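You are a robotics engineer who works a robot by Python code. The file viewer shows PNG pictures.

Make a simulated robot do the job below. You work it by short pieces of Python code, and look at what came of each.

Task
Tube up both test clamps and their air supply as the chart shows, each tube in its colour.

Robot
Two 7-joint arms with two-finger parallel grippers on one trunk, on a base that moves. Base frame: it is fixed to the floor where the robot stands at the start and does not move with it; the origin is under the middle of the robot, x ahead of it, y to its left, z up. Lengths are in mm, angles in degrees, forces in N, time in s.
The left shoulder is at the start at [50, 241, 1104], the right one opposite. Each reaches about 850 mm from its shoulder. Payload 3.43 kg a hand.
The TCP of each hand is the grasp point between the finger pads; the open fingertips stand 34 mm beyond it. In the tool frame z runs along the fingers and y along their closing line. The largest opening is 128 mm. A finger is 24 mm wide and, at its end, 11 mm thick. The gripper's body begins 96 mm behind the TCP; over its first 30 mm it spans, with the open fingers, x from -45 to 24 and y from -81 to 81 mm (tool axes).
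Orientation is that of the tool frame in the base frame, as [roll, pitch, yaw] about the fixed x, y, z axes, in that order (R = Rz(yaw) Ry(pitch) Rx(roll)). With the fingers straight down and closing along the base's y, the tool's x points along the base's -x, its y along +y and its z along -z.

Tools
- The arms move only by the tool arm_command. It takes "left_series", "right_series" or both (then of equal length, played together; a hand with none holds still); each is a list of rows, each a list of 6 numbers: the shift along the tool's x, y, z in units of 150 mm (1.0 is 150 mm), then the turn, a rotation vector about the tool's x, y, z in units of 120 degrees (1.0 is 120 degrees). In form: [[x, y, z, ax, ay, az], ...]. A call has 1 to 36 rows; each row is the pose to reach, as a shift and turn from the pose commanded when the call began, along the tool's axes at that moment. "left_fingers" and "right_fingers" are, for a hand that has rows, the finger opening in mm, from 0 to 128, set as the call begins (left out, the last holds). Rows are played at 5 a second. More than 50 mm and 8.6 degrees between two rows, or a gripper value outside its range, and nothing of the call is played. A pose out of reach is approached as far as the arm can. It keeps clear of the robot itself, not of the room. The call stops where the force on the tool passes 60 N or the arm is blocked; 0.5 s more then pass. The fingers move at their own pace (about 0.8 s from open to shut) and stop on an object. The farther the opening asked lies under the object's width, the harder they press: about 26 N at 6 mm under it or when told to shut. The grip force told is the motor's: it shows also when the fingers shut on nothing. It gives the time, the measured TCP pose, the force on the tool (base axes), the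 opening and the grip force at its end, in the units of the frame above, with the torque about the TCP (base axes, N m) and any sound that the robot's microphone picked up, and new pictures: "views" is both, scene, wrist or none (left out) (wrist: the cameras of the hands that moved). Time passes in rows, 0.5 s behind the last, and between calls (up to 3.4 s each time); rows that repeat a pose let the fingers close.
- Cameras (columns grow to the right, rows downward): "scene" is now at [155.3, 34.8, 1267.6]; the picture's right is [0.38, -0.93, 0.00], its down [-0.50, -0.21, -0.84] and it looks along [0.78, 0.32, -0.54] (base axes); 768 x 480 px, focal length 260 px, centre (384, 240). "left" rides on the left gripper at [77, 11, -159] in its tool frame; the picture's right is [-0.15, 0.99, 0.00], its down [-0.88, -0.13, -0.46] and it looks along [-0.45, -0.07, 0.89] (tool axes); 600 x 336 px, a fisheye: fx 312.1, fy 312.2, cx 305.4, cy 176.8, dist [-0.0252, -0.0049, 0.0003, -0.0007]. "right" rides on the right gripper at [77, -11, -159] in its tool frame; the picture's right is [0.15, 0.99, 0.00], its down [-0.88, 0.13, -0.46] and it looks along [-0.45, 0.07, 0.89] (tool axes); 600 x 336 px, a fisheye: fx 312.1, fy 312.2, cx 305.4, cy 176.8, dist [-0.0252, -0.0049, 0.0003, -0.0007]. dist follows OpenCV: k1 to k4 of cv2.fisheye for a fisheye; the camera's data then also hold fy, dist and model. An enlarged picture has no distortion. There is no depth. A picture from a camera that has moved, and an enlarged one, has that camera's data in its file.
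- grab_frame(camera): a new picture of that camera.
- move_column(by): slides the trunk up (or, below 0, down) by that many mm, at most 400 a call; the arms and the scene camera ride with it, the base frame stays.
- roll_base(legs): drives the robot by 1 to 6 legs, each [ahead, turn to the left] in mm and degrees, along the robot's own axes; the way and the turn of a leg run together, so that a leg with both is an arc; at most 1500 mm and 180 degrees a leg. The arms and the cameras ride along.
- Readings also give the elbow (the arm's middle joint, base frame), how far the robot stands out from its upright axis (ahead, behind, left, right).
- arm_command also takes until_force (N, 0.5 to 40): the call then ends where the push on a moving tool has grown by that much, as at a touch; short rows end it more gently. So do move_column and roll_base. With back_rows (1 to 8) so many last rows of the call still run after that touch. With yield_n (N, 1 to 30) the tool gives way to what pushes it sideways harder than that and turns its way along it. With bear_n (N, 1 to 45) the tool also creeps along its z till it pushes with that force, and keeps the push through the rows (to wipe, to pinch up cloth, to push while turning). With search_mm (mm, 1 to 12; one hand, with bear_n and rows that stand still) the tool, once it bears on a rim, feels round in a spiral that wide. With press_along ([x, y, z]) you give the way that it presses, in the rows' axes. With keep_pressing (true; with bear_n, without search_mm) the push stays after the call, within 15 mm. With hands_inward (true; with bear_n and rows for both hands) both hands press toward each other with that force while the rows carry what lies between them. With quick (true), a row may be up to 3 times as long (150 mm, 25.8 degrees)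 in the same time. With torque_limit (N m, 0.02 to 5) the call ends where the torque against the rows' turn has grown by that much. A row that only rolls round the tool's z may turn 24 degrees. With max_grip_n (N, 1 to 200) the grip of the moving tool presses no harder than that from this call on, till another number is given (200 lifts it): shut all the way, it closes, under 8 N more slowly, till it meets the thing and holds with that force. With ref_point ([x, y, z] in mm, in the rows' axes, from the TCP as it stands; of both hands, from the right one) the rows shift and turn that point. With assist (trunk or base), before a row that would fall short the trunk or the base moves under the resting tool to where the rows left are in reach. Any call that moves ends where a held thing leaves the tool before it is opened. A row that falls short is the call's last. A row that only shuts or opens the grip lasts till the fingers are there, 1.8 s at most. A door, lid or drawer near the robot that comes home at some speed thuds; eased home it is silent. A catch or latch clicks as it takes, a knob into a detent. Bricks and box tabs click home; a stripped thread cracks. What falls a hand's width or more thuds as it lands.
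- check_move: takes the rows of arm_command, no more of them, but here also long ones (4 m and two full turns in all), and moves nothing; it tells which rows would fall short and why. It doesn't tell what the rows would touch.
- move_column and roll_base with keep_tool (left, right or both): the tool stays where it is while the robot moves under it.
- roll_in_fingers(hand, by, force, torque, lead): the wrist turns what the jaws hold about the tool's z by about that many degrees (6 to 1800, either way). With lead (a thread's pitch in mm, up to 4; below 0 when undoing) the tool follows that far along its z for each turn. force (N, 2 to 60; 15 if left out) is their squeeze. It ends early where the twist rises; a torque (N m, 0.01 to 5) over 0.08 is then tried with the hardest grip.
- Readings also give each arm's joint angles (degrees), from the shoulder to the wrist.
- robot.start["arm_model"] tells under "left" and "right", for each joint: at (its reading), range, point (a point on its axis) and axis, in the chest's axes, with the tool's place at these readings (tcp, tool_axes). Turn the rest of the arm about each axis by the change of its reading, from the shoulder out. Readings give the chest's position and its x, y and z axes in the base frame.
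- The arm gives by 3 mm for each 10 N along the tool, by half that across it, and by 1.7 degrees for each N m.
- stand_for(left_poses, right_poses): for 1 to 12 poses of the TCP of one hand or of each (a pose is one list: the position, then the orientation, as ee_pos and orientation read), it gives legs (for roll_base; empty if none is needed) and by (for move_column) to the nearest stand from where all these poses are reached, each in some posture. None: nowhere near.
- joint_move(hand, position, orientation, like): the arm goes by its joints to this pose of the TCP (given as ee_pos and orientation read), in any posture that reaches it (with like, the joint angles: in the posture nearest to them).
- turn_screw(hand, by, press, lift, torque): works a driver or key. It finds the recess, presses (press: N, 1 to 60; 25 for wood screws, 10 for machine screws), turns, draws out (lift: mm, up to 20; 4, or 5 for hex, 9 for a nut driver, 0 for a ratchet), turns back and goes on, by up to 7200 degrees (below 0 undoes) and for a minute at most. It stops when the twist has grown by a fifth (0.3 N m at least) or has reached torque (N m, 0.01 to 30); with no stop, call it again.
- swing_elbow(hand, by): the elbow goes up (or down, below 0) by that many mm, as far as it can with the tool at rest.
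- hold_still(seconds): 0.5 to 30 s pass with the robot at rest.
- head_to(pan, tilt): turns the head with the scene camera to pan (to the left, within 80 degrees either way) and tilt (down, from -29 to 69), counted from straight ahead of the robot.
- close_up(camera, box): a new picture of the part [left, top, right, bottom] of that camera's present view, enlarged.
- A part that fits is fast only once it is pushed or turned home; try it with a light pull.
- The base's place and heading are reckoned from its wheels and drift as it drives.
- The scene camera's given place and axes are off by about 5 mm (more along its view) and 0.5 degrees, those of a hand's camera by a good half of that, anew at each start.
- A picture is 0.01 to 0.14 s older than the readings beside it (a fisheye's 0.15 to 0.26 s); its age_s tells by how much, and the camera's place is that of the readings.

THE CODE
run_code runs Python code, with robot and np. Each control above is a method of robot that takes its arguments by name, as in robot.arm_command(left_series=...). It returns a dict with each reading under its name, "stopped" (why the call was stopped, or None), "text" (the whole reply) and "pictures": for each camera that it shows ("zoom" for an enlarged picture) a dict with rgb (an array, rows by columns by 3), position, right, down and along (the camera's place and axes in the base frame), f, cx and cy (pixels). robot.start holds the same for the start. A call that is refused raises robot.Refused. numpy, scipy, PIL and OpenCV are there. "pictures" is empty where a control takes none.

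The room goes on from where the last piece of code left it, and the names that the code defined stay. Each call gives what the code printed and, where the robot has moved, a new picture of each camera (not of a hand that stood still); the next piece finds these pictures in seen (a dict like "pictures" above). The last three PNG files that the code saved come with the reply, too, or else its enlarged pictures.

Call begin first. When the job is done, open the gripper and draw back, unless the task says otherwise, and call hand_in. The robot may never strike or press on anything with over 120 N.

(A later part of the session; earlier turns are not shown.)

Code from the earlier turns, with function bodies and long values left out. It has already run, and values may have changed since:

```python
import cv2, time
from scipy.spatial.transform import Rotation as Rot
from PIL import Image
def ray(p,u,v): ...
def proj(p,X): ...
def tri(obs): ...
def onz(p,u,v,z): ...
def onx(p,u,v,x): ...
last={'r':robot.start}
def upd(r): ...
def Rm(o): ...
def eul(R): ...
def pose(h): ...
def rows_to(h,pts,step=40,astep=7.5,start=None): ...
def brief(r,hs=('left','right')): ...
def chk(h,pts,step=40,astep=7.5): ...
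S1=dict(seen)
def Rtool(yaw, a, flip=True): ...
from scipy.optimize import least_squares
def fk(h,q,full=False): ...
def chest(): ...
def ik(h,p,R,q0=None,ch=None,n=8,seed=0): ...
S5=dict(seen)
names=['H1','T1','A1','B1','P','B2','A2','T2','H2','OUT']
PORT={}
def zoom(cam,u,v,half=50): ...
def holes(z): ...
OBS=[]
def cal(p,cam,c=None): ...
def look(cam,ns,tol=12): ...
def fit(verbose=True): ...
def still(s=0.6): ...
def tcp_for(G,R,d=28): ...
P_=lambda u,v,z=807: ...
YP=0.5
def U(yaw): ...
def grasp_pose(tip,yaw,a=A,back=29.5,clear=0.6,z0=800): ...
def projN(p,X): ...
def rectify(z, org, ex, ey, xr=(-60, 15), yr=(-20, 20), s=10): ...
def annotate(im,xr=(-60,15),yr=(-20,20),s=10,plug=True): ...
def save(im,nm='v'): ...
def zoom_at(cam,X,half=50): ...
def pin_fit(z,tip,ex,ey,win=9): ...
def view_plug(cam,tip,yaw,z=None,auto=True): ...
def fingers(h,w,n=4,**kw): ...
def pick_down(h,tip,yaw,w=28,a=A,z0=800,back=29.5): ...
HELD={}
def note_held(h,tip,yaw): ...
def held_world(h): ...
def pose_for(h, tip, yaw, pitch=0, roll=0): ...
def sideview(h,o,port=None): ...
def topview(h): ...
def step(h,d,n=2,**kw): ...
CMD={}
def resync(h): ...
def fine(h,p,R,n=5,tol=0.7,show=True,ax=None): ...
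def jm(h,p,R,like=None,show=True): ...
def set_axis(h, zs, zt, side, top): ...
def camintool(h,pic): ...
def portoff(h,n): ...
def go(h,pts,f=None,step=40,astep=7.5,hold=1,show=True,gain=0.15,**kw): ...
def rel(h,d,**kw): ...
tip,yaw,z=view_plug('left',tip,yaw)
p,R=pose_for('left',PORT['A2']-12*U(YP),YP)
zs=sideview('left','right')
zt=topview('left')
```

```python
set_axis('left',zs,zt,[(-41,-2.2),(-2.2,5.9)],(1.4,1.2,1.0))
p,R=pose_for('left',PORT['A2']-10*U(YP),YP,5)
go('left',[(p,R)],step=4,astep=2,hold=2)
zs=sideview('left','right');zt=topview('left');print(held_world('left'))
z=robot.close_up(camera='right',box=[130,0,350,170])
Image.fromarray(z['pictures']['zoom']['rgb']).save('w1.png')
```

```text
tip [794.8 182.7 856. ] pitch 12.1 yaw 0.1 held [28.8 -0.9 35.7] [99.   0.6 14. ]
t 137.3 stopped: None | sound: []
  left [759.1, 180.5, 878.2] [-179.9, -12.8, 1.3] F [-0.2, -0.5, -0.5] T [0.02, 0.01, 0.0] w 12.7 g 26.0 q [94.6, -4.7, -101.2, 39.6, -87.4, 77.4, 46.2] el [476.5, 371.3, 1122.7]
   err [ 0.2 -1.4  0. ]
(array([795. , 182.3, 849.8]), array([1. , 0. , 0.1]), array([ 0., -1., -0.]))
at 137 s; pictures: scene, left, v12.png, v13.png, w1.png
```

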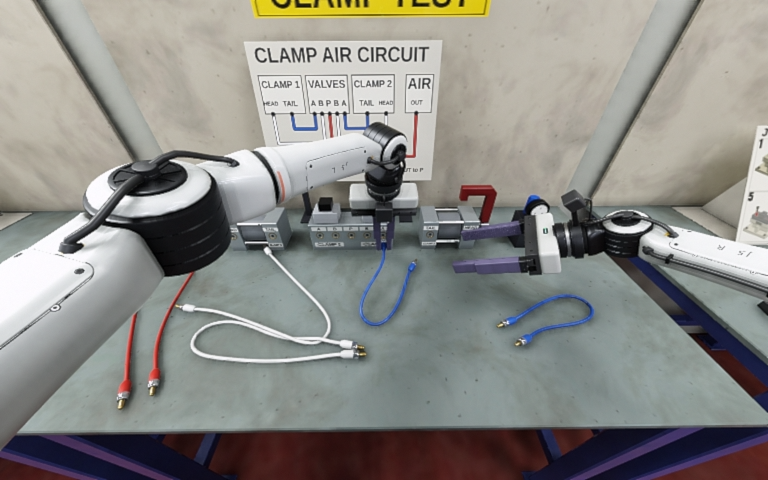

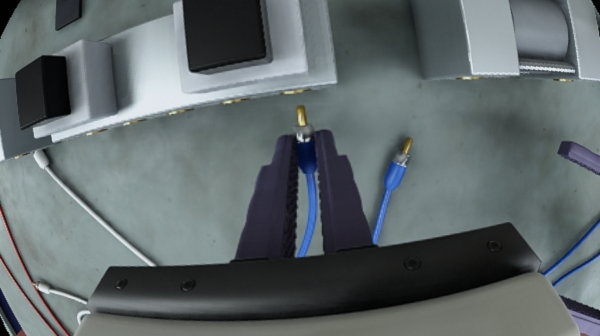

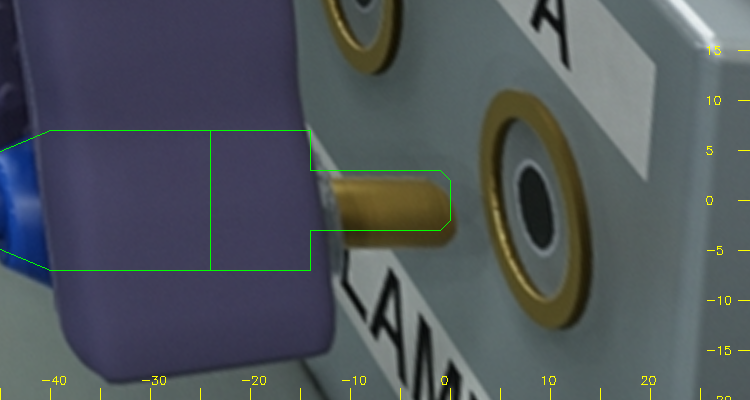

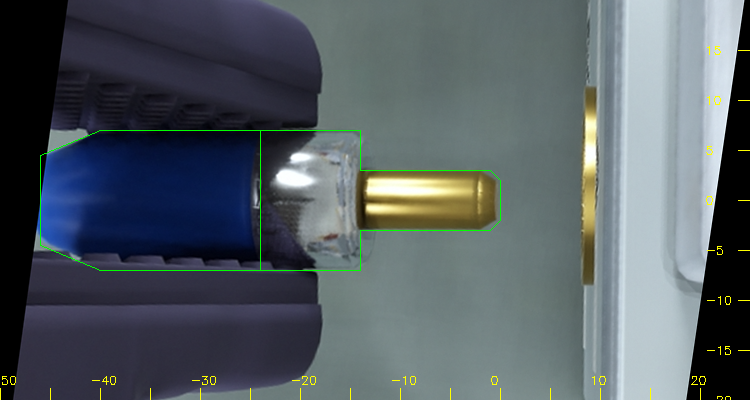

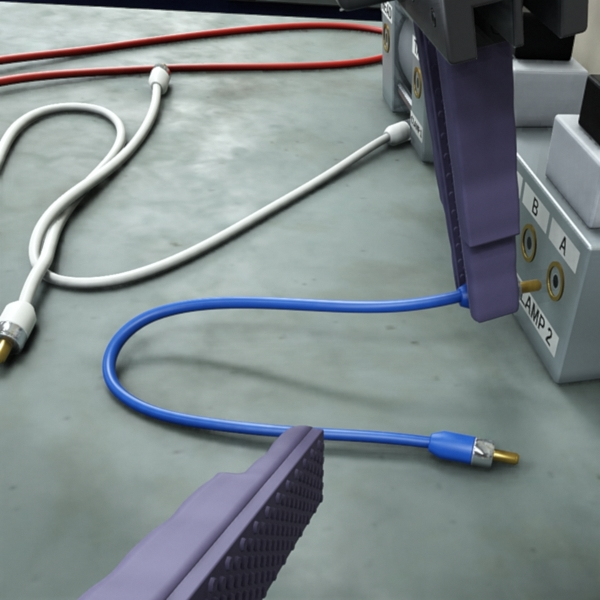

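```python
rel('left',[-25,0,0],step=10)
pts=[([620,-100,960],Rtool(70,55)),([420,-200,930],Rtool(100,60))]
chk('right',pts)
go('right',pts,hold=3)
```

```text
t 138.5 stopped: None | sound: []
  left [735.7, 183.0, 875.1] [-179.9, -12.8, 1.3] F [0.6, -0.5, -0.6] T [0.03, -0.03, 0.03] w 12.7 g 26.0 q [96.1, 0.3, -101.8, 52.0, -88.3, 76.9, 53.7] el [480.2, 397.7, 1130.5]
   err [ 1.8  1.3 -3.1]
every row is in reach
t 141.1 stopped: None | sound: []
  right [419.8, -205.6, 929.6] [-179.5, -60.0, 99.6] F [-0.1, -0.6, 0.2] T [0.0, 0.04, 0.04] w 100.1 g 0.0 q [83.2, 94.8, -93.6, 92.9, -31.7, 95.1, -104.8] el [160.0, -376.1, 1099.0]
   err [-0.2 -5.6 -0.4]
at 141 s; pictures: scene, right, left
```

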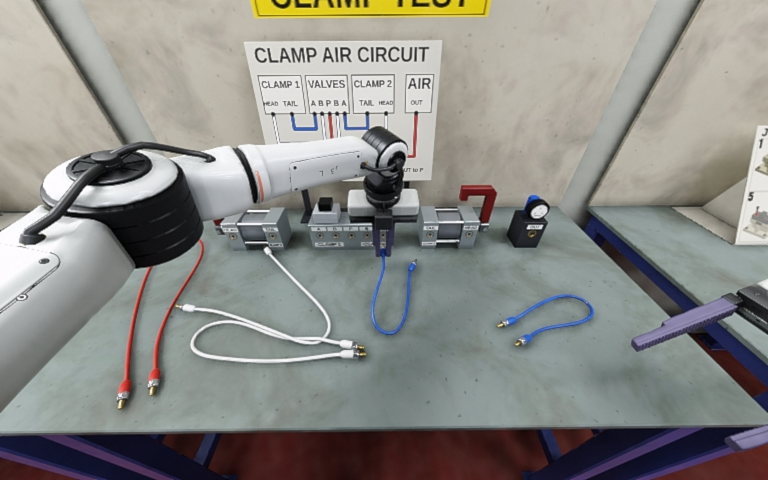

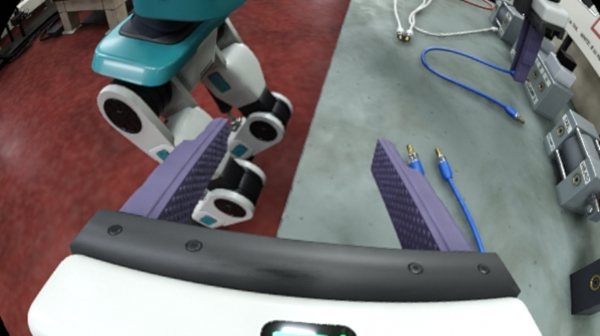

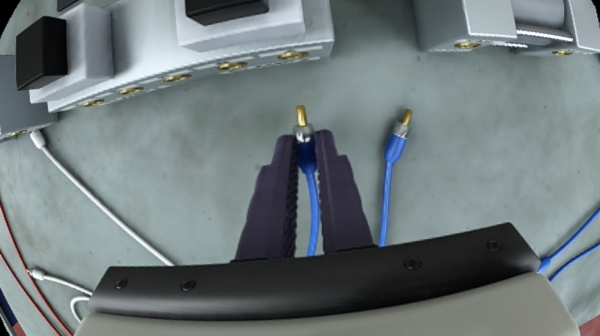

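```python
pc=cal(seen['right'],'right')
def ony(p,u,v,y):
    o,d=ray(p,u,v);return o+d*(y-o[1])/d[1]
T=ony(pc,243,3,177);print(T,ony(pc,215,40,177),ony(pc,292,105,330),ony(pc,265,178,30),onz(pc,322,100,800))
if 395-T[0]>130:
    rel('left',[-15,0,0],step=10)
    go('right',[([560,-130,960],Rtool(70,50))])
    r=upd(robot.roll_base(legs=[[65,0]],keep_tool='left'));print(r['text'])
    still(1);resync('left');resync('right')
```

```text
[226.7 177.  826.7] [165.  177.  732.9] [309.9 330.  448.3] [326.8  30.  516.2] [411.8  -3.4 800. ]
t 142.0 stopped: None | sound: []
  left [719.2, 181.2, 877.9] [-179.9, -12.8, 1.3] F [0.3, 0.7, -0.5] T [0.01, -0.02, 0.0] w 12.7 g 26.3 q [97.1, 2.9, -102.0, 58.9, -88.8, 76.9, 57.9] el [477.2, 413.3, 1135.8]
   err [ 0.3 -0.5 -0.3]
t 143.5 stopped: None | sound: []
  right [560.0, -130.2, 960.7] [179.8, -50.3, 69.9] F [0.4, 0.5, 0.5] T [0.02, -0.04, -0.02] w 100.1 g 0.0 q [86.0, 86.4, -83.9, 104.5, -47.1, 63.2, -61.8] el [206.3, -374.7, 1099.8]
   err [ 0.  -0.2  0.7]
time: 145.3
left_ee_pos: [717.9, 182.1, 877.0]
left_orientation: [-179.9, -12.8, 1.4]
left_ft_force: [-0.5, 0.2, -0.6]
left_torque: [-0.01, -0.02, 0.03]
left_gripper_width: 12.7
left_grasp_force: 25.7
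left_joint angles: [99.8, 9.6, -102.6, 80.0, -90.8, 77.0, 72.3]
left_elbow: [536.6, 447.7, 1149.7]
right_ee_pos: [625.6, -130.0, 960.5]
right_orientation: [180.0, -50.2, 70.1]
right_ft_force: [0.0, 0.7, 0.0]
right_torque: [-0.04, 0.04, 0.0]
right_gripper_width: 100.1
right_grasp_force: 0.1
right_joint angles: [85.9, 86.5, -84.0, 104.6, -46.9, 63.1, -62.1]
right_elbow: [269.0, -374.0, 1099.5]
trunk travel left (down, up): [-273.0, 128.0]
robot x, y, heading: [181.0, 177.5, -0.2]
stands out: [595.0, 280.0, 338.0, 605.0]
chest position: [182.5, 176.7, 1101.3]
chest axes: [[1.0, -0.0017, -0.0007], [0.0017, 1.0, 0.0], [0.0007, 0.0, 1.0]]
head pan, tilt: [0.1, 38.1]
at 146 s; pictures: scene, right, left
```

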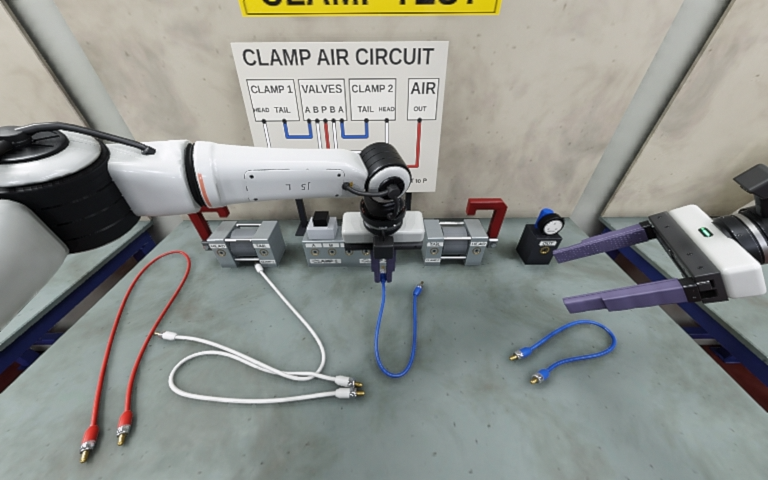

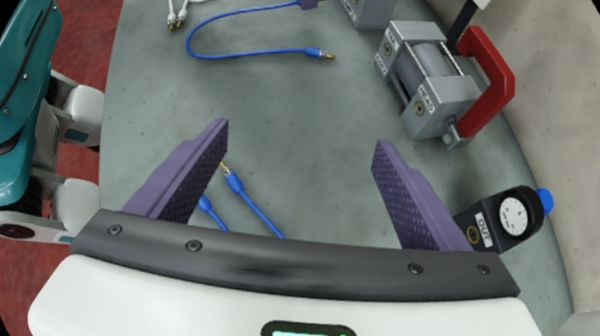

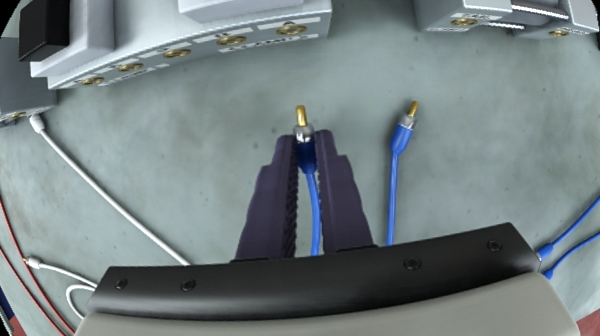

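```python
PORT0={k:v.copy() for k,v in PORT.items()};OBS0=list(OBS);OBS.clear()
# idealised port line from the first survey
offs=dict(zip(names,[300,200,80,40,0,-40,-80,-200,-300,-460]))
def line(x): return {n:np.array([x[0],x[1],x[2]])+offs[n]*U(x[3]+90) for n in names}
def reg():
    def res(x):
        Pn=line(x);r=[]
        for cam,vi,n,z,u,v in OBS:
            o,d=ray(cal(z,cam),u,v);r.append(np.cross(Pn[n]-o,d))
        return np.r_[np.concatenate(r),(x[2]-850)*3]
    o=least_squares(res,[804,263,850,.5],loss='soft_l1');PORT.update(line(o.x));print(o.x,np.abs(o.fun).max());return o.x[3]
Sn=seen['scene']
look('left',names[2:9])
go('right',[([690,-10,895],Rtool(68,65))],hold=2);look('right',['T2','H2'])
YP=reg();print(YP)
for a,b,c in [((289,184),(274,182),(266,191)),((418,192),(431,181),(435,191))]:
    print(tri([(S1['scene'],*a),(S5['scene'],*b),(Sn,*c)]))
```

```text
B1 1.2; A1 4.0; P 0.9; B2 0.9; A2 0.9; T2 1.0; 
t 147.8 stopped: None | sound: []
  right [688.7, -7.1, 895.4] [179.5, -65.1, 68.4] F [0.0, -0.3, 0.2] T [-0.01, -0.01, -0.02] w 100.1 g 0.1 q [70.2, 69.5, -85.1, 101.8, -36.0, 35.5, -75.3] el [353.8, -348.3, 1060.1]
   err [-1.3  2.9  0.4]
T2 0.8; H2 2.2; 
[803.6 264.  850.1   0.9] 2.8077805731610397
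0.9296885597888649
(array([912.9, 465.1, 959.3]), [2.1, 0.3, 2.2])
(array([943. ,  45.5, 946.9]), [0.9, 0.3, 1.2])
at 148 s; pictures: scene, right, 283_zoom.png, 286_zoom.png, 287_zoom.png
```

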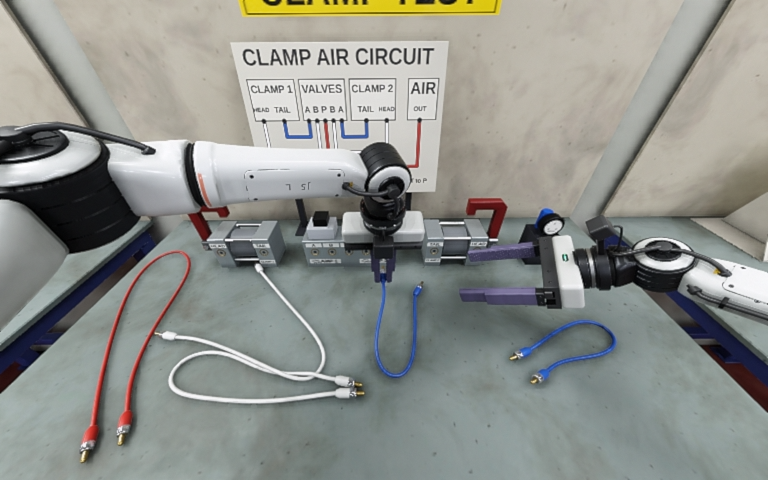

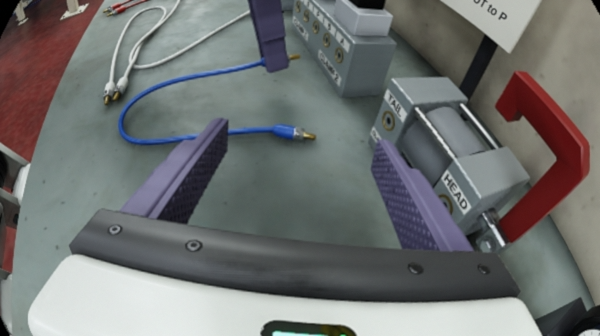

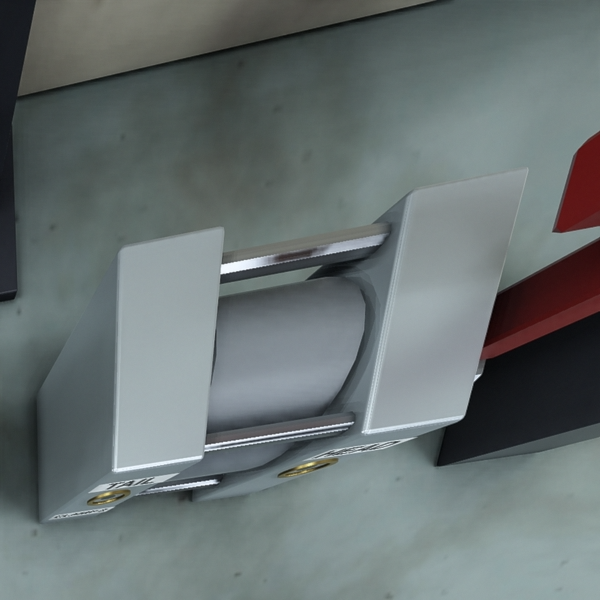

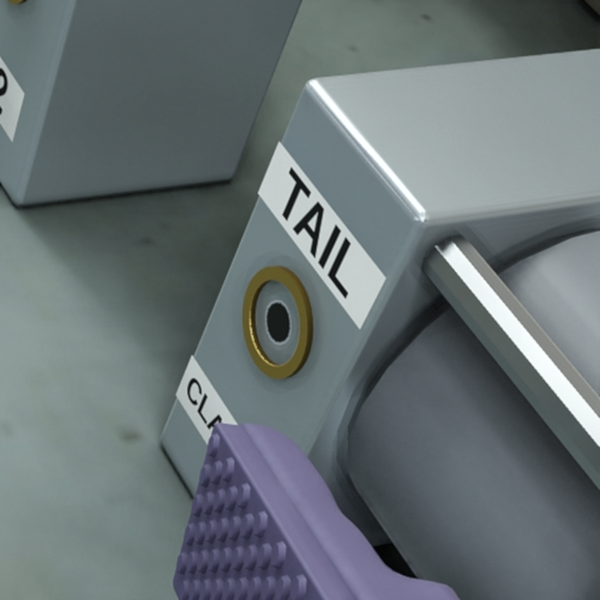

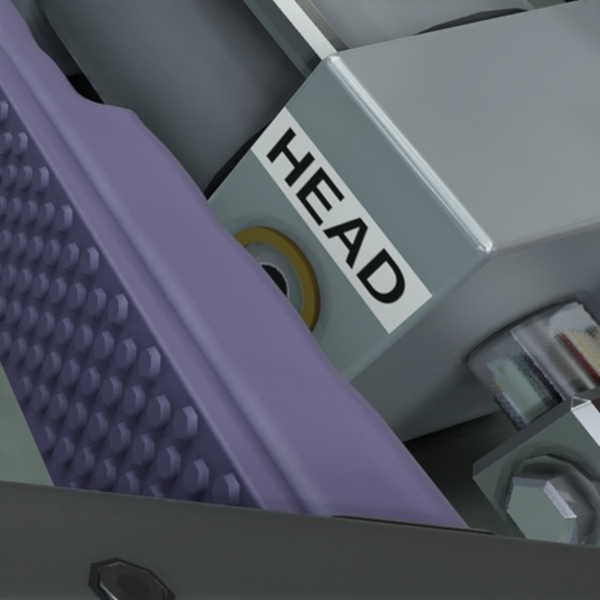

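```python
OBS[:]=[o for o in OBS if o[2] not in('H2','A1')];YP=reg()
EZ=np.array([0,0,1.])
def goldmask(im):
    hsv=cv2.cvtColor(im,cv2.COLOR_RGB2HSV)
    return ((hsv[...,0]>12)&(hsv[...,0]<36)&(hsv[...,1]>70)&(hsv[...,2]>25)).astype(np.uint8)
def ring_fit(z,P,ey):
    im,a,b=rectify(z,P,U(YP),ey,(-10,10),(-16,16));g=goldmask(im)
    g=cv2.morphologyEx(g,cv2.MORPH_CLOSE,np.ones((7,7),np.uint8));g=cv2.morphologyEx(g,cv2.MORPH_OPEN,np.ones((3,3),np.uint8))
    n,lab,st,ce=cv2.connectedComponentsWithStats(g)
    if n<2:return None
    j=1+np.argmax(st[1:,4]);x,y,w,hh,_=st[j]
    return (a[x]+a[x+w-1])/2,(b[y]+b[y+hh-1])/2,w/10,hh/10
def measure(h,o,n):
    P=PORT[n];ex=U(YP);ey=U(YP+90);tip,ax,_=held_world(h);out={};ims=[]
    for cam,e2 in ((h,ey),(o,EZ)):
        z=zoom_at(cam,(tip+P)/2-8*ex)
        # ring: offset between where it is seen and where it should be (its middle stands 1 mm proud)
        rf=ring_fit(z,P-1.0*ex,e2)
        if cam==h: z['position']=z['position']-rf[1]*e2
        else: z['position']=z['position']-rf[1]*e2-rf[0]*ex
        a0=(tip-P)@ex;b0=(tip-P)@e2
        f=pin_fit(z,P+a0*ex+b0*e2,ex,e2,win=5)
        out[cam]=(z,a0+f[0],b0+f[1],f[2],f[3]);print(cam,'ring',np.round(rf,1),'pin a,b,ang,w',np.round(out[cam][1:],1))
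        im=annotate(rectify(z,P,ex,e2,(-70,10),(-16,16))[0],(-70,10),(-16,16),plug=False)
        cv2.line(im,(0,160),(800,160),(0,255,0),1);cv2.line(im,(700,0),(700,320),(0,255,0),1)
        A_,B_,an=out[cam][1:4]
        cv2.line(im,(int((A_+70)*10),int((16-B_)*10)),(int((A_+70-46)*10),int((16-B_+46*np.tan(np.radians(an)))*10)),(255,0,255),1);ims.append(im)
    save(np.vstack(ims))
    zt,at,bt,ant,_=out[h];zs,as_,bs,ans,_=out[o]
    s1=P+as_*ex+bs*EZ;s2=s1-30*(ex+np.tan(np.radians(ans))*EZ);cs=zs['position'];ns=np.cross(s1-cs,s2-cs)
    t1=P+at*ex+bt*ey;t2=t1-30*(ex+np.tan(np.radians(ant))*ey);ct=zt['position']
    X=[ct+(t-ct)*((cs-ct)@ns)/((t-ct)@ns) for t in (t1,t2)];d=X[0]-X[1];d/=np.linalg.norm(d)
    off=np.array([(X[0]-P)@ex,(X[0]-P)@ey,(X[0]-P)[2]])
    print('tip off (along,left,up)',off,'pitch',np.degrees(np.arcsin(d[2])).round(1),'yaw',(np.degrees(np.arctan2(d[1],d[0]))-YP).round(1))
    return X[0],d
def adopt(h,X,d):
    p,R=CMD[h];d=R.T@d;d[1]=0;HELD[h]=(R.T@(X-p),d/np.linalg.norm(d));print('held',HELD[h][0],HELD[h][1]*100)
t,ax=HELD['left'];ax[1]=0;HELD['left']=(t,ax/np.linalg.norm(ax))
p,R=pose_for('left',PORT['A2']-18*U(YP),YP,0);print(eul(R))
go('left',[(p,R)],step=6,astep=2,hold=3)
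X,d=measure('left','right','A2')
```

```text
[803.8 263.9 850.    0.6] 1.0592828680651252
[180.   -8.    0.6]
t 149.7 stopped: None | sound: []
  left [753.2, 181.2, 881.2] [179.8, -8.1, 0.6] F [-0.2, 0.0, -1.3] T [-0.01, -0.02, -0.02] w 12.7 g 25.9 q [97.4, 4.6, -100.4, 62.7, -85.6, 80.3, 58.4] el [539.5, 423.9, 1139.7]
   err [ 0.  -1.3 -0.1]
left ring [-0.1 -3.6  0.7 11.1] pin a,b,ang,w [-17.1   3.   -0.5   5.8]
right ring [ 1.9 -1.8 12.5 23.5] pin a,b,ang,w [-16.2   0.8  -0.7   6.6]
tip off (along,left,up) [-17.2   3.   -1.1] pitch -0.4 yaw -0.5
at 150 s; pictures: scene, left, v14.png
```

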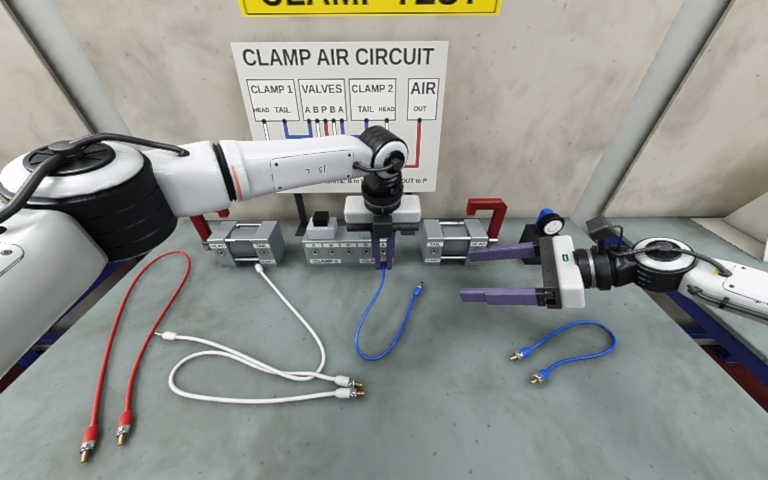

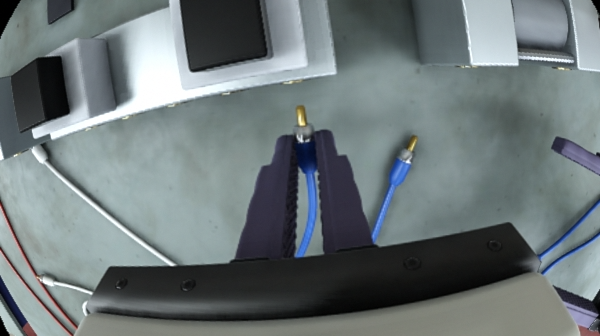

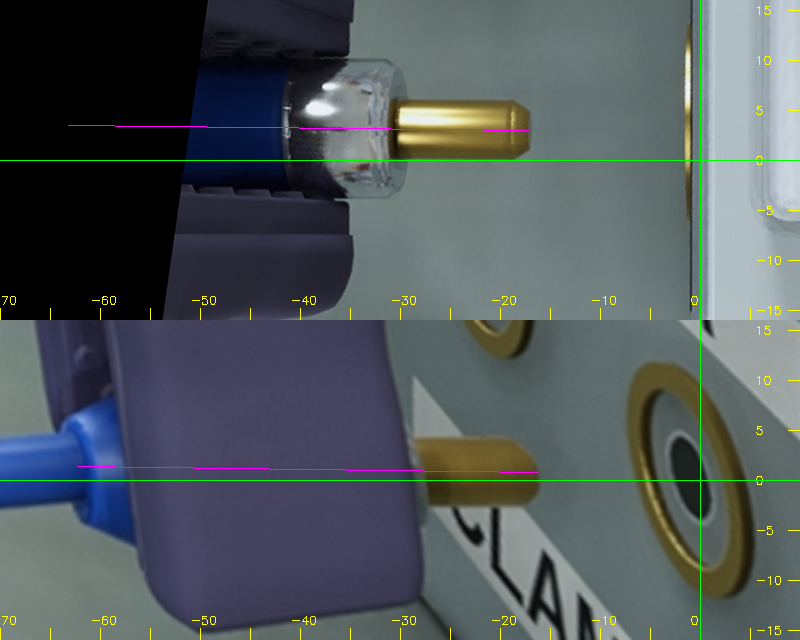

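```python
def ring_fit(z,P,ey):
    im,a,b=rectify(z,P,U(YP),ey,(-10,10),(-16,16));g=goldmask(im)
    g=cv2.morphologyEx(g,cv2.MORPH_CLOSE,np.ones((15,7),np.uint8));g=cv2.morphologyEx(g,cv2.MORPH_OPEN,np.ones((3,3),np.uint8))
    n,lab,st,ce=cv2.connectedComponentsWithStats(g)
    if n<2:return None
    j=1+np.argmax(st[1:,4]);x,y,w,hh,_=st[j]
    return (a[x]+a[x+w-1])/2,(b[y]+b[y+hh-1])/2,w/10,hh/10
rel('left',-8*U(YP)+[0,1.0,-1.2],step=4,hold=3)
X,d=measure('left','right','A2')
```

```text
t 151.0 stopped: None | sound: []
  left [745.2, 183.4, 880.1] [179.8, -8.1, 0.6] F [-0.9, 0.2, -1.5] T [0.0, 0.0, -0.01] w 12.7 g 26.0 q [97.7, 5.9, -100.5, 66.0, -85.9, 80.1, 60.4] el [540.1, 428.9, 1138.5]
   err [0.  0.2 0. ]
left ring [ 1.2 -4.8  1.4 11.7] pin a,b,ang,w [-24.7   4.8  -0.5   5.8]
right ring [ 1.9 -1.8 12.5 23.5] pin a,b,ang,w [-25.2   1.2  -0.3   6.5]
tip off (along,left,up) [-24.9   4.8  -1.8] pitch -0.0 yaw -0.5
at 151 s; pictures: scene, left, v15.png
```

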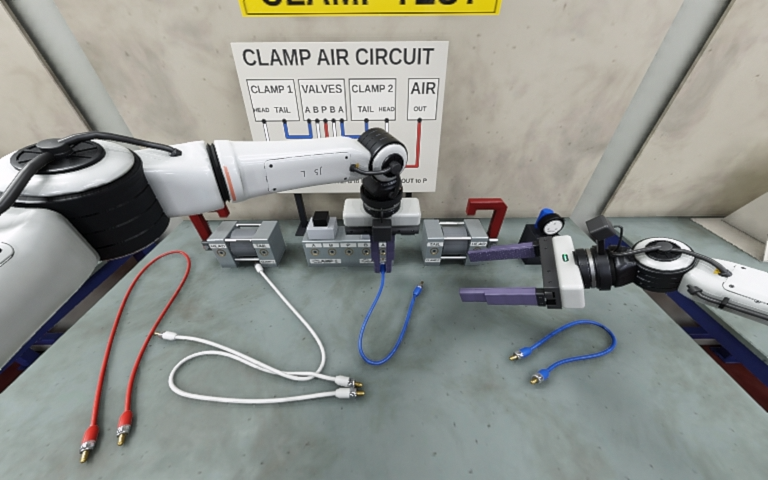

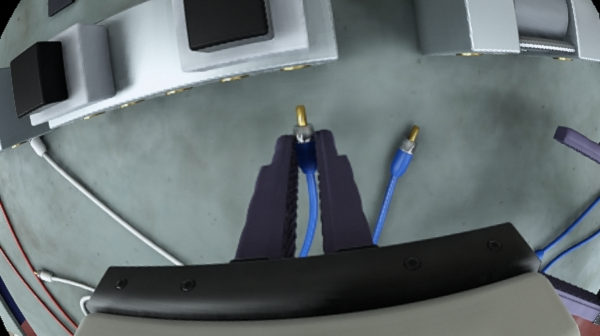

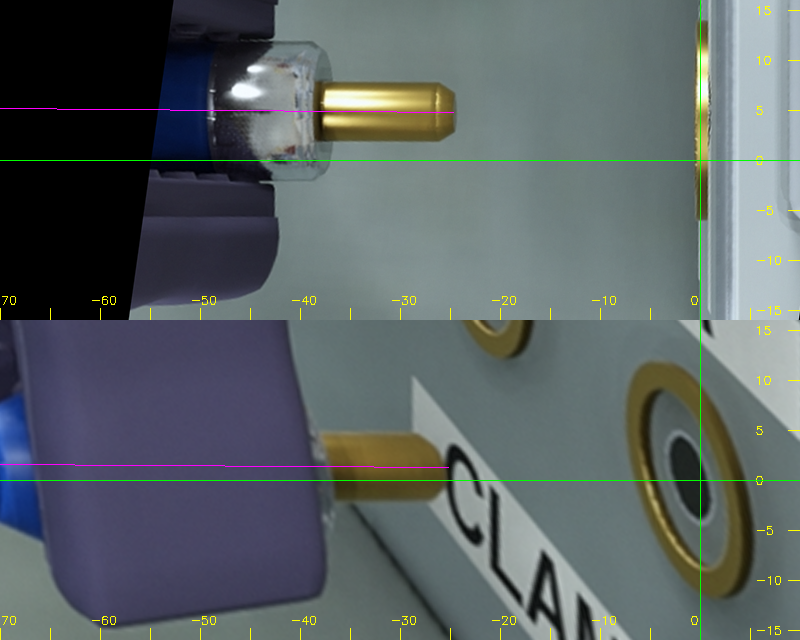

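```python
def ring_fit(z,P,ey):
    im,a,b=rectify(z,P,U(YP),ey,(-10,10),(-16,16));g=goldmask(im)
    g=cv2.morphologyEx(g,cv2.MORPH_OPEN,np.ones((3,3),np.uint8))
    n,lab,st,ce=cv2.connectedComponentsWithStats(g)
    keep=[j for j in range(1,n) if st[j,4]>60]
    if not keep:return None
    ii,jj=np.nonzero(np.isin(lab,keep))
    return (a[jj.min()]+a[jj.max()])/2,(b[ii.min()]+b[ii.max()])/2,(jj.max()-jj.min()+1)/10,(ii.max()-ii.min()+1)/10
def portview(o,n,h=None):
    P=PORT[n];ims=[]
    for cam,e2 in ((h,U(YP+90)),(o,EZ)):
        if cam is None:continue
        z=zoom_at(cam,P-20*U(YP));ims.append(annotate(rectify(z,P,U(YP),e2,(-60,20),(-18,18))[0],(-60,20),(-18,18),plug=False))
    save(np.vstack(ims))
rel('left',10*U(YP)+[0,-0.8,-0.8],step=4,hold=2)
X,d=measure('left','right','A2')
r=rel('left',24*U(YP),step=2,until_force=6);print(r['text'])
portview('right','A2','left')
```

```text
t 152.1 stopped: None | sound: []
  left [754.7, 183.6, 880.6] [179.8, -8.1, 0.6] F [0.1, 0.2, -0.4] T [0.0, -0.04, -0.02] w 12.7 g 26.7 q [97.3, 4.7, -100.4, 62.6, -85.8, 80.2, 58.2] el [540.0, 420.4, 1137.4]
   err [-0.5  1.1  1.3]
left ring [-0.4 -1.5  0.6 17.3] pin a,b,ang,w [-16.3   0.3  -0.6   5.9]
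right ring [ 1.9 -1.9 12.6 23.5] pin a,b,ang,w [-16.    0.6  -0.6   6.5]
tip off (along,left,up) [-16.2   0.3   0.4] pitch -0.2 yaw -0.6
t 155.1 stopped: None | sound: []
  left [777.2, 183.5, 880.9] [179.7, -8.0, 0.5] F [-4.3, -0.3, 2.2] T [0.02, 0.09, 0.01] w 12.7 g 25.9 q [96.2, 1.2, -100.0, 53.2, -85.2, 80.8, 52.4] el [541.3, 403.2, 1132.0]
   err [-2.   0.7  1.6]
time: 155.1
left_ee_pos: [777.2, 183.5, 880.9]
left_orientation: [179.7, -8.0, 0.5]
left_ft_force: [-4.3, -0.3, 2.2]
left_torque: [0.02, 0.09, 0.01]
left_gripper_width: 12.7
left_grasp_force: 25.9
left_joint angles: [96.2, 1.2, -100.0, 53.2, -85.2, 80.8, 52.4]
left_elbow: [541.3, 403.2, 1132.0]
right_ee_pos: [688.2, -7.1, 895.8]
right_orientation: [179.4, -65.1, 68.5]
right_ft_force: [0.8, 0.0, -0.3]
right_torque: [0.02, 0.0, 0.01]
right_gripper_width: 100.1
right_grasp_force: 0.0
right_joint angles: [70.2, 69.6, -85.1, 101.9, -36.0, 35.5, -75.3]
right_elbow: [350.9, -348.2, 1057.1]
left joints allow a turn about the tool's z of: [220.0, -120.0]
trunk travel left (down, up): [-273.0, 128.0]
robot x, y, heading: [180.6, 177.5, -0.2]
stands out: [670.0, 280.0, 297.0, 587.0]
chest position: [181.2, 176.3, 1101.9]
chest axes: [[1.0, -0.0017, 0.0006], [0.0017, 1.0, -0.0001], [-0.0006, 0.0001, 1.0]]
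head pan, tilt: [0.1, 38.0]
at 155 s; pictures: scene, left, v16.png, v17.png
```

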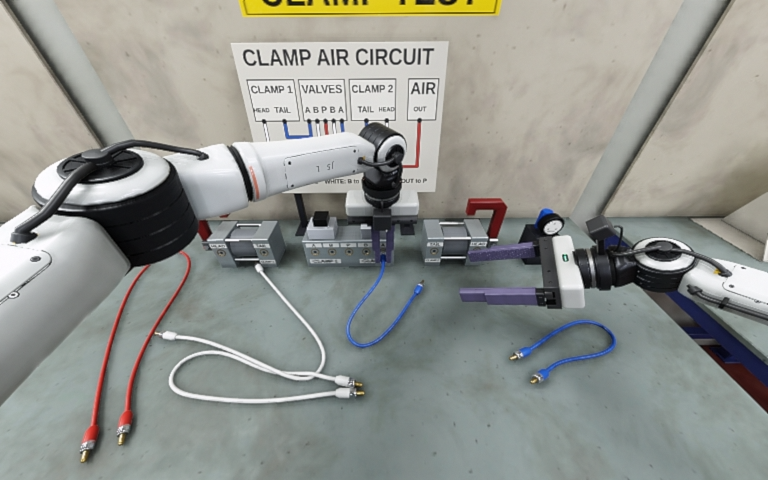

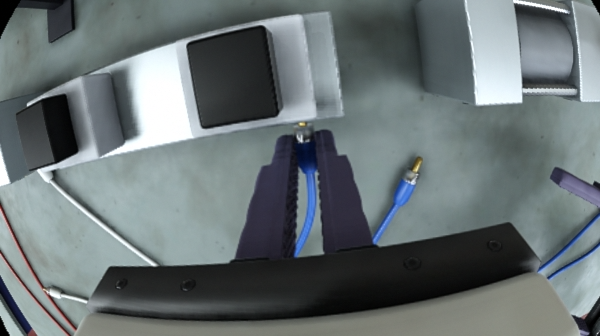

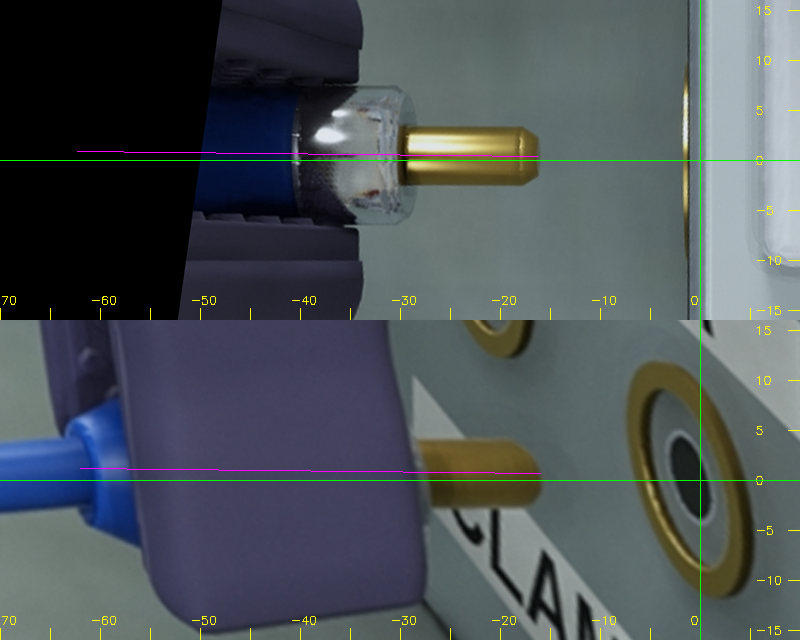

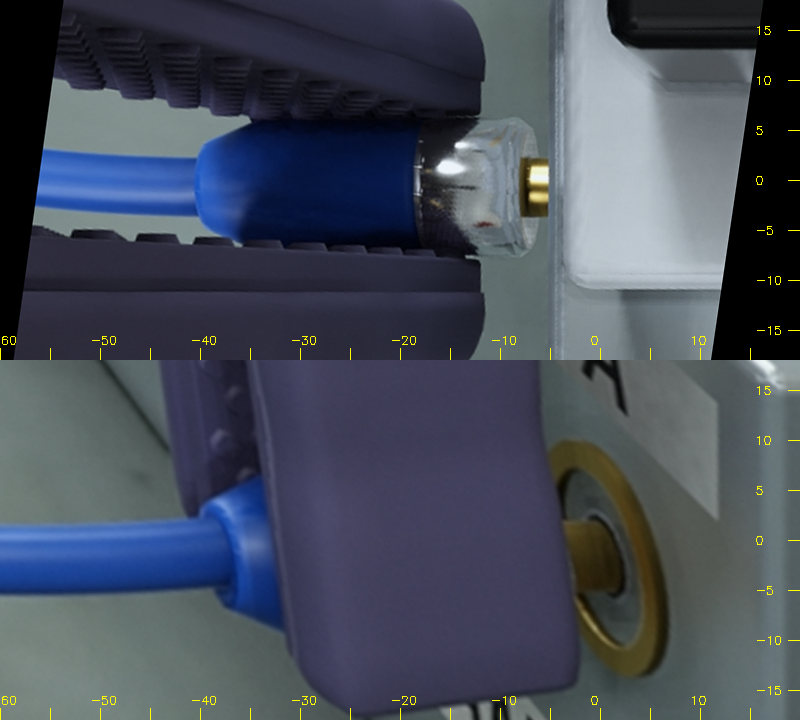

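```python
def snd(r):
    return [l for l in r['text'].split('\n') if any(w in l.lower() for w in('sound','click','heard','thud','snap','slip'))]
def push(h,n=8,d=1.5,fmax=18):
    for i in range(n):
        r=rel(h,d*U(YP),step=1,hold=2,show=False,until_force=15)
        F=np.array(r[h+'_ft_force']);print(i,pose(h)[0],F,r[h+'_gripper_width'],snd(r))
        if -F@U(YP)>fmax or r['stopped']:break
push('left')
portview('right','A2','left')
```

```text
0 [778.4 183.  880.3] [-6.1  1.4  1.9] 12.7 []
1 [778.3 183.6 880.2] [-10.7   1.3   2.6] 12.7 []
2 [780.5 182.8 880.1] [-12.1   1.9   0.1] 12.7 []
3 [779.9 182.6 880.6] [-13.4   3.    0.4] 12.7 []
4 [782.1 182.5 880.7] [-9.9  2.   2.2] 12.7 ['heard: snap']
5 [782.3 182.5 880.8] [-9.9  1.3  0.7] 12.7 []
6 [783.3 181.4 881. ] [-11.8   1.7   0.4] 12.7 []
7 [783.4 181.5 881.2] [-15.8   1.4   0.2] 12.7 []
at 163 s; pictures: scene, left, v18.png
```

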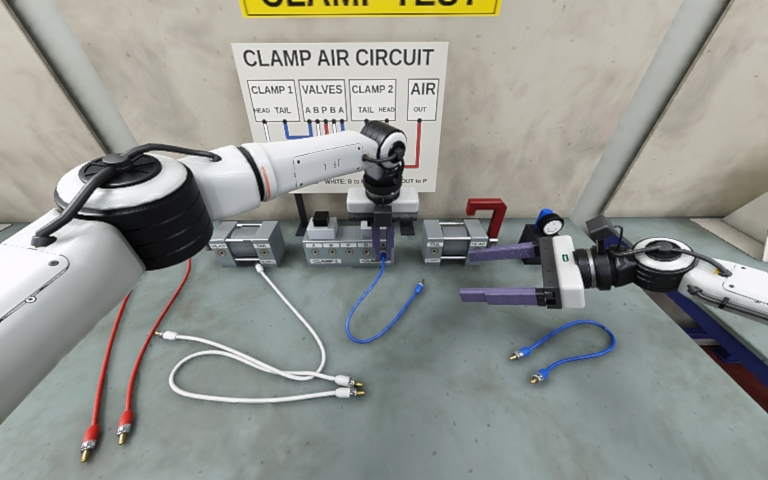

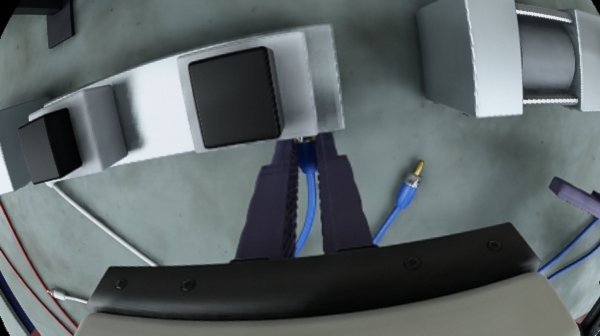

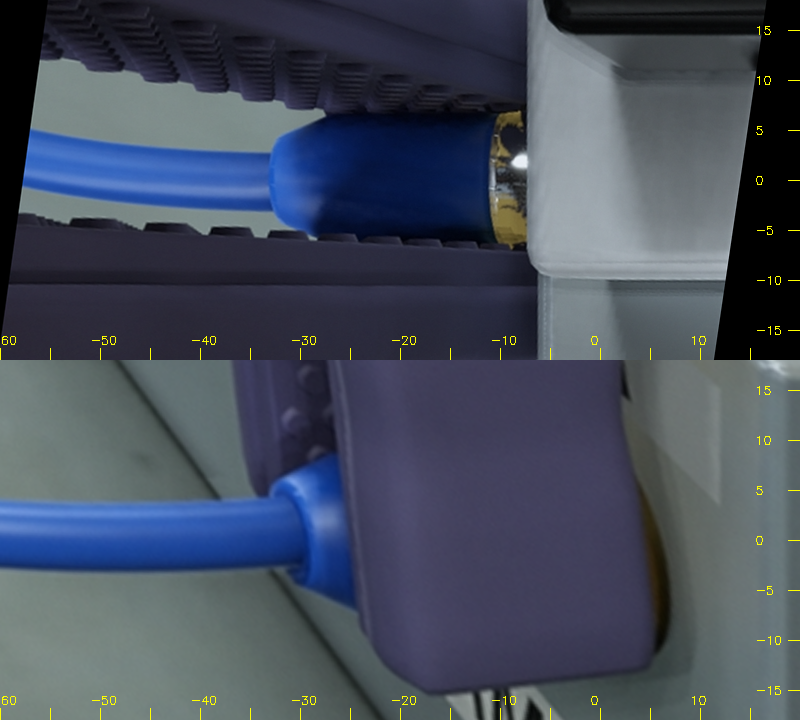

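```python
push('left',n=2,d=1.2,fmax=20)
def tug(h,f=4,n=10):
    for i in range(n):
        F=np.array(last['r'][h+'_ft_force'])@U(YP)
        if F>f-1:break
        d=min(4,max(0.8,(f-F)*0.28))
        r=rel(h,-d*U(YP),step=2,hold=2,show=False);print('tug',round(d,1),pose(h)[0],r[h+'_ft_force'],snd(r))
tug('left')
portview('right','A2','left')
```

```text
0 [783.5 181.5 881.2] [-18.3   1.7   1.7] 12.7 []
1 [783.7 181.4 881.3] [-22.4   3.2   2.6] 12.7 []
tug 4 [783.3 181.5 881. ] [-11.4, 1.3, 0.9] []
tug 4 [783.1 181.4 880.8] [-5.6, 2.0, -0.3] []
tug 2.7 [782.9 181.6 880.5] [0.3, -2.8, -0.5] []
tug 1.0 [783.7 183.  880.4] [1.9, -2.9, -0.6] []
tug 0.8 [783.6 182.9 880.3] [4.4, -2.1, -0.1] []
at 170 s; pictures: scene, v19.png
```

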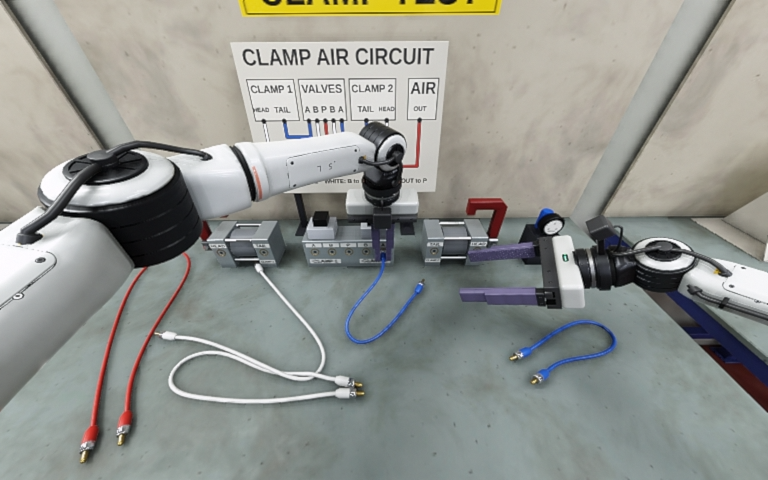

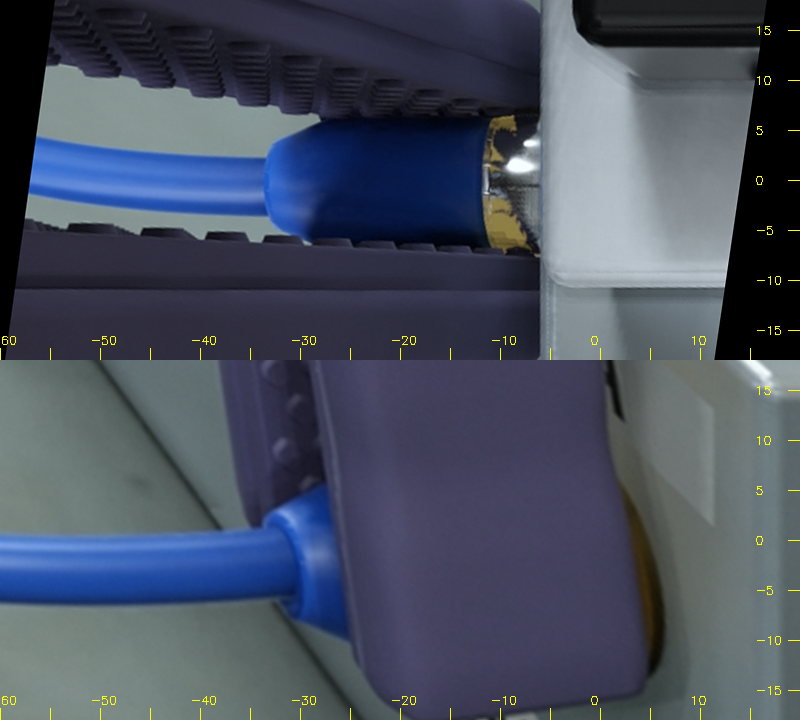

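```python
def release(h,w=24):
    r=rel(h,6*U(YP),step=2,hold=2,show=False);print('reseat',r[h+'_ft_force'],snd(r))
    r=rel(h,-3.5*U(YP),step=2,hold=2,show=False);print(r[h+'_ft_force'])
    r=fingers(h,w);print(snd(r))
    c=CMD[h][0];r=go(h,[(c+[-6,0,12],None),(c+[-15,0,40],None),(c+[-50,0,80],None)],step=12);print(snd(r))
release('left')
portview('right','A2','left')
```

```text
reseat [-8.2, 0.3, 3.0] []
[-1.6, -0.3, 0.3]
t 173.2 stopped: None | sound: []
  left [783.9, 182.8, 880.5] [179.9, -8.0, 0.5] F [-0.5, 0.4, 0.8] T [-0.02, -0.02, -0.01] w 23.9 g 0.0 q [95.8, -0.2, -99.9, 49.7, -85.2, 81.1, 50.3] el [542.5, 396.6, 1126.2]
[]
t 175.7 stopped: None | sound: []
  left [732.7, 184.4, 958.7] [179.9, -8.0, 0.5] F [0.9, 1.1, -0.5] T [0.06, 0.0, 0.0] w 23.9 g 0.1 q [104.8, 6.7, -96.1, 67.2, -81.6, 87.8, 60.5] el [534.4, 431.6, 1179.4]
   err [-2.7  1.4 -1.7]
[]
at 176 s; pictures: scene, left, v20.png
```

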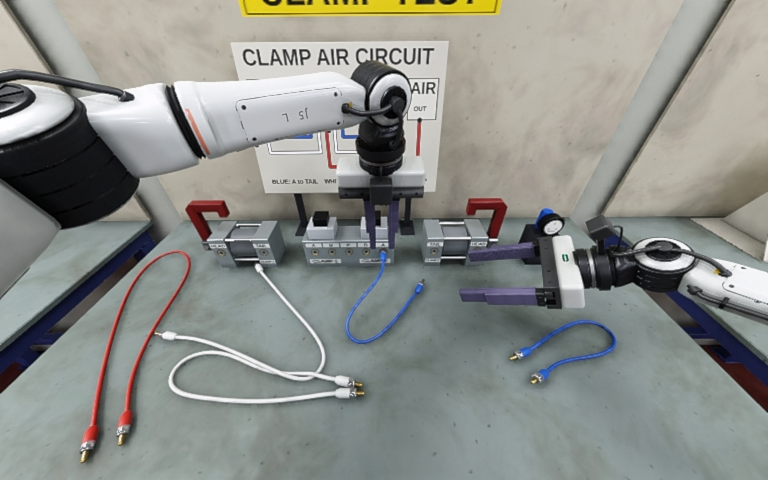

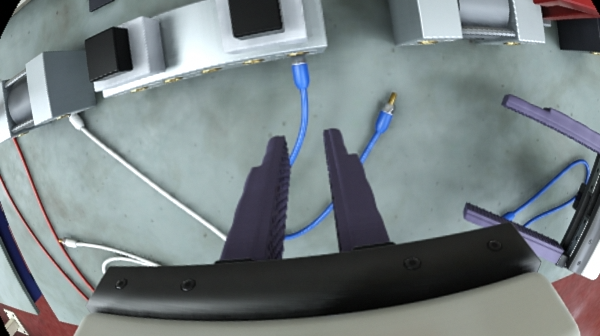

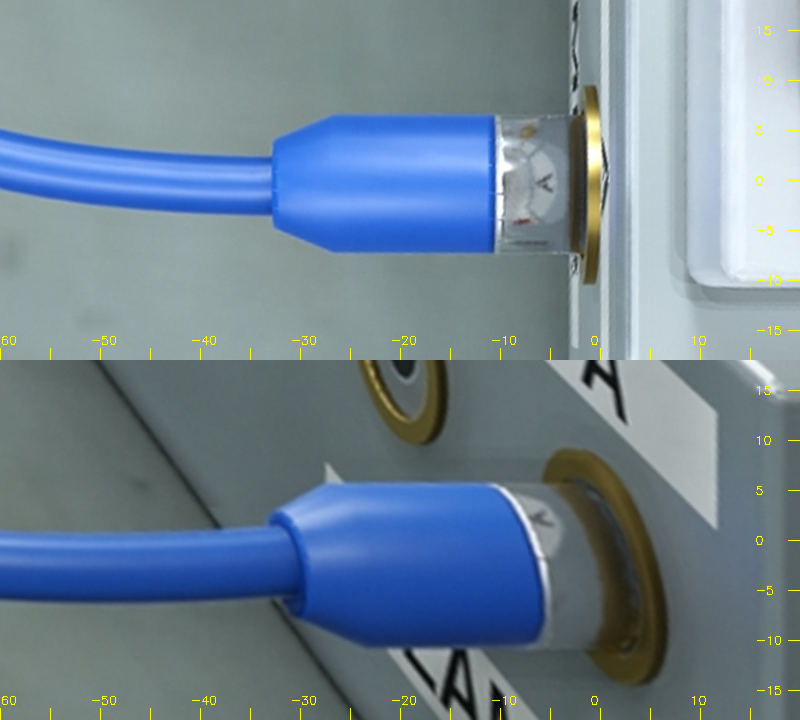

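```python
pc=cal(seen['left'],'left');t1=onz(pc,394,92,807);t2=onz(pc,380,132,807);dd=t1-t2;yaw=np.degrees(np.arctan2(dd[1],dd[0]));print(t1,yaw,np.linalg.norm(dd))
def obs_pose(o,y,x=685,z=915,dy=200):
    s=1 if o=='right' else -1
    return np.array([x,y-s*dy,z]),Rtool(68*s,65)
pts=[([680,330,980],Rtool(-40,40)),obs_pose('left',64,dy=260,z=930)]
chk('left',pts);go('left',pts,f=110)
p,R=grasp_pose(t1,yaw)
pts=[([660,0,950],Rtool(30,35)),(p+[-10,0,90],R),(p+[0,0,40],R)]
chk('right',pts);go('right',pts,f=30,hold=3)
tip,yaw,z=view_plug('right',t1,yaw)
```

```text
[756.2  90.7 807. ] -24.654287559271204 45.57830812557205
every row is in reach
t 178.7 stopped: None | sound: []
  left [682.6, 324.2, 929.5] [-179.4, -64.8, -68.1] F [0.2, 0.5, 0.0] T [-0.02, -0.01, -0.01] w 109.6 g 0.1 q [72.6, 68.4, -82.2, 108.3, -47.7, 32.5, -58.9] el [360.7, 697.9, 1064.3]
   err [-2.4  0.2 -0.5]
every row is in reach
t 182.8 stopped: None | sound: []
  right [718.7, 108.1, 880.1] [-180.0, -20.0, -24.7] F [-0.2, 1.1, 0.4] T [0.0, -0.02, 0.02] w 30.3 g 0.0 q [102.3, 15.5, -106.2, 89.3, -97.9, 80.1, 99.2] el [530.9, -126.7, 1162.2]
   err [-0.1  0.2  3.4]
tip [757.5  89.8 807. ] yaw -27.3
at 183 s; pictures: scene, right, left, v21.png
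```

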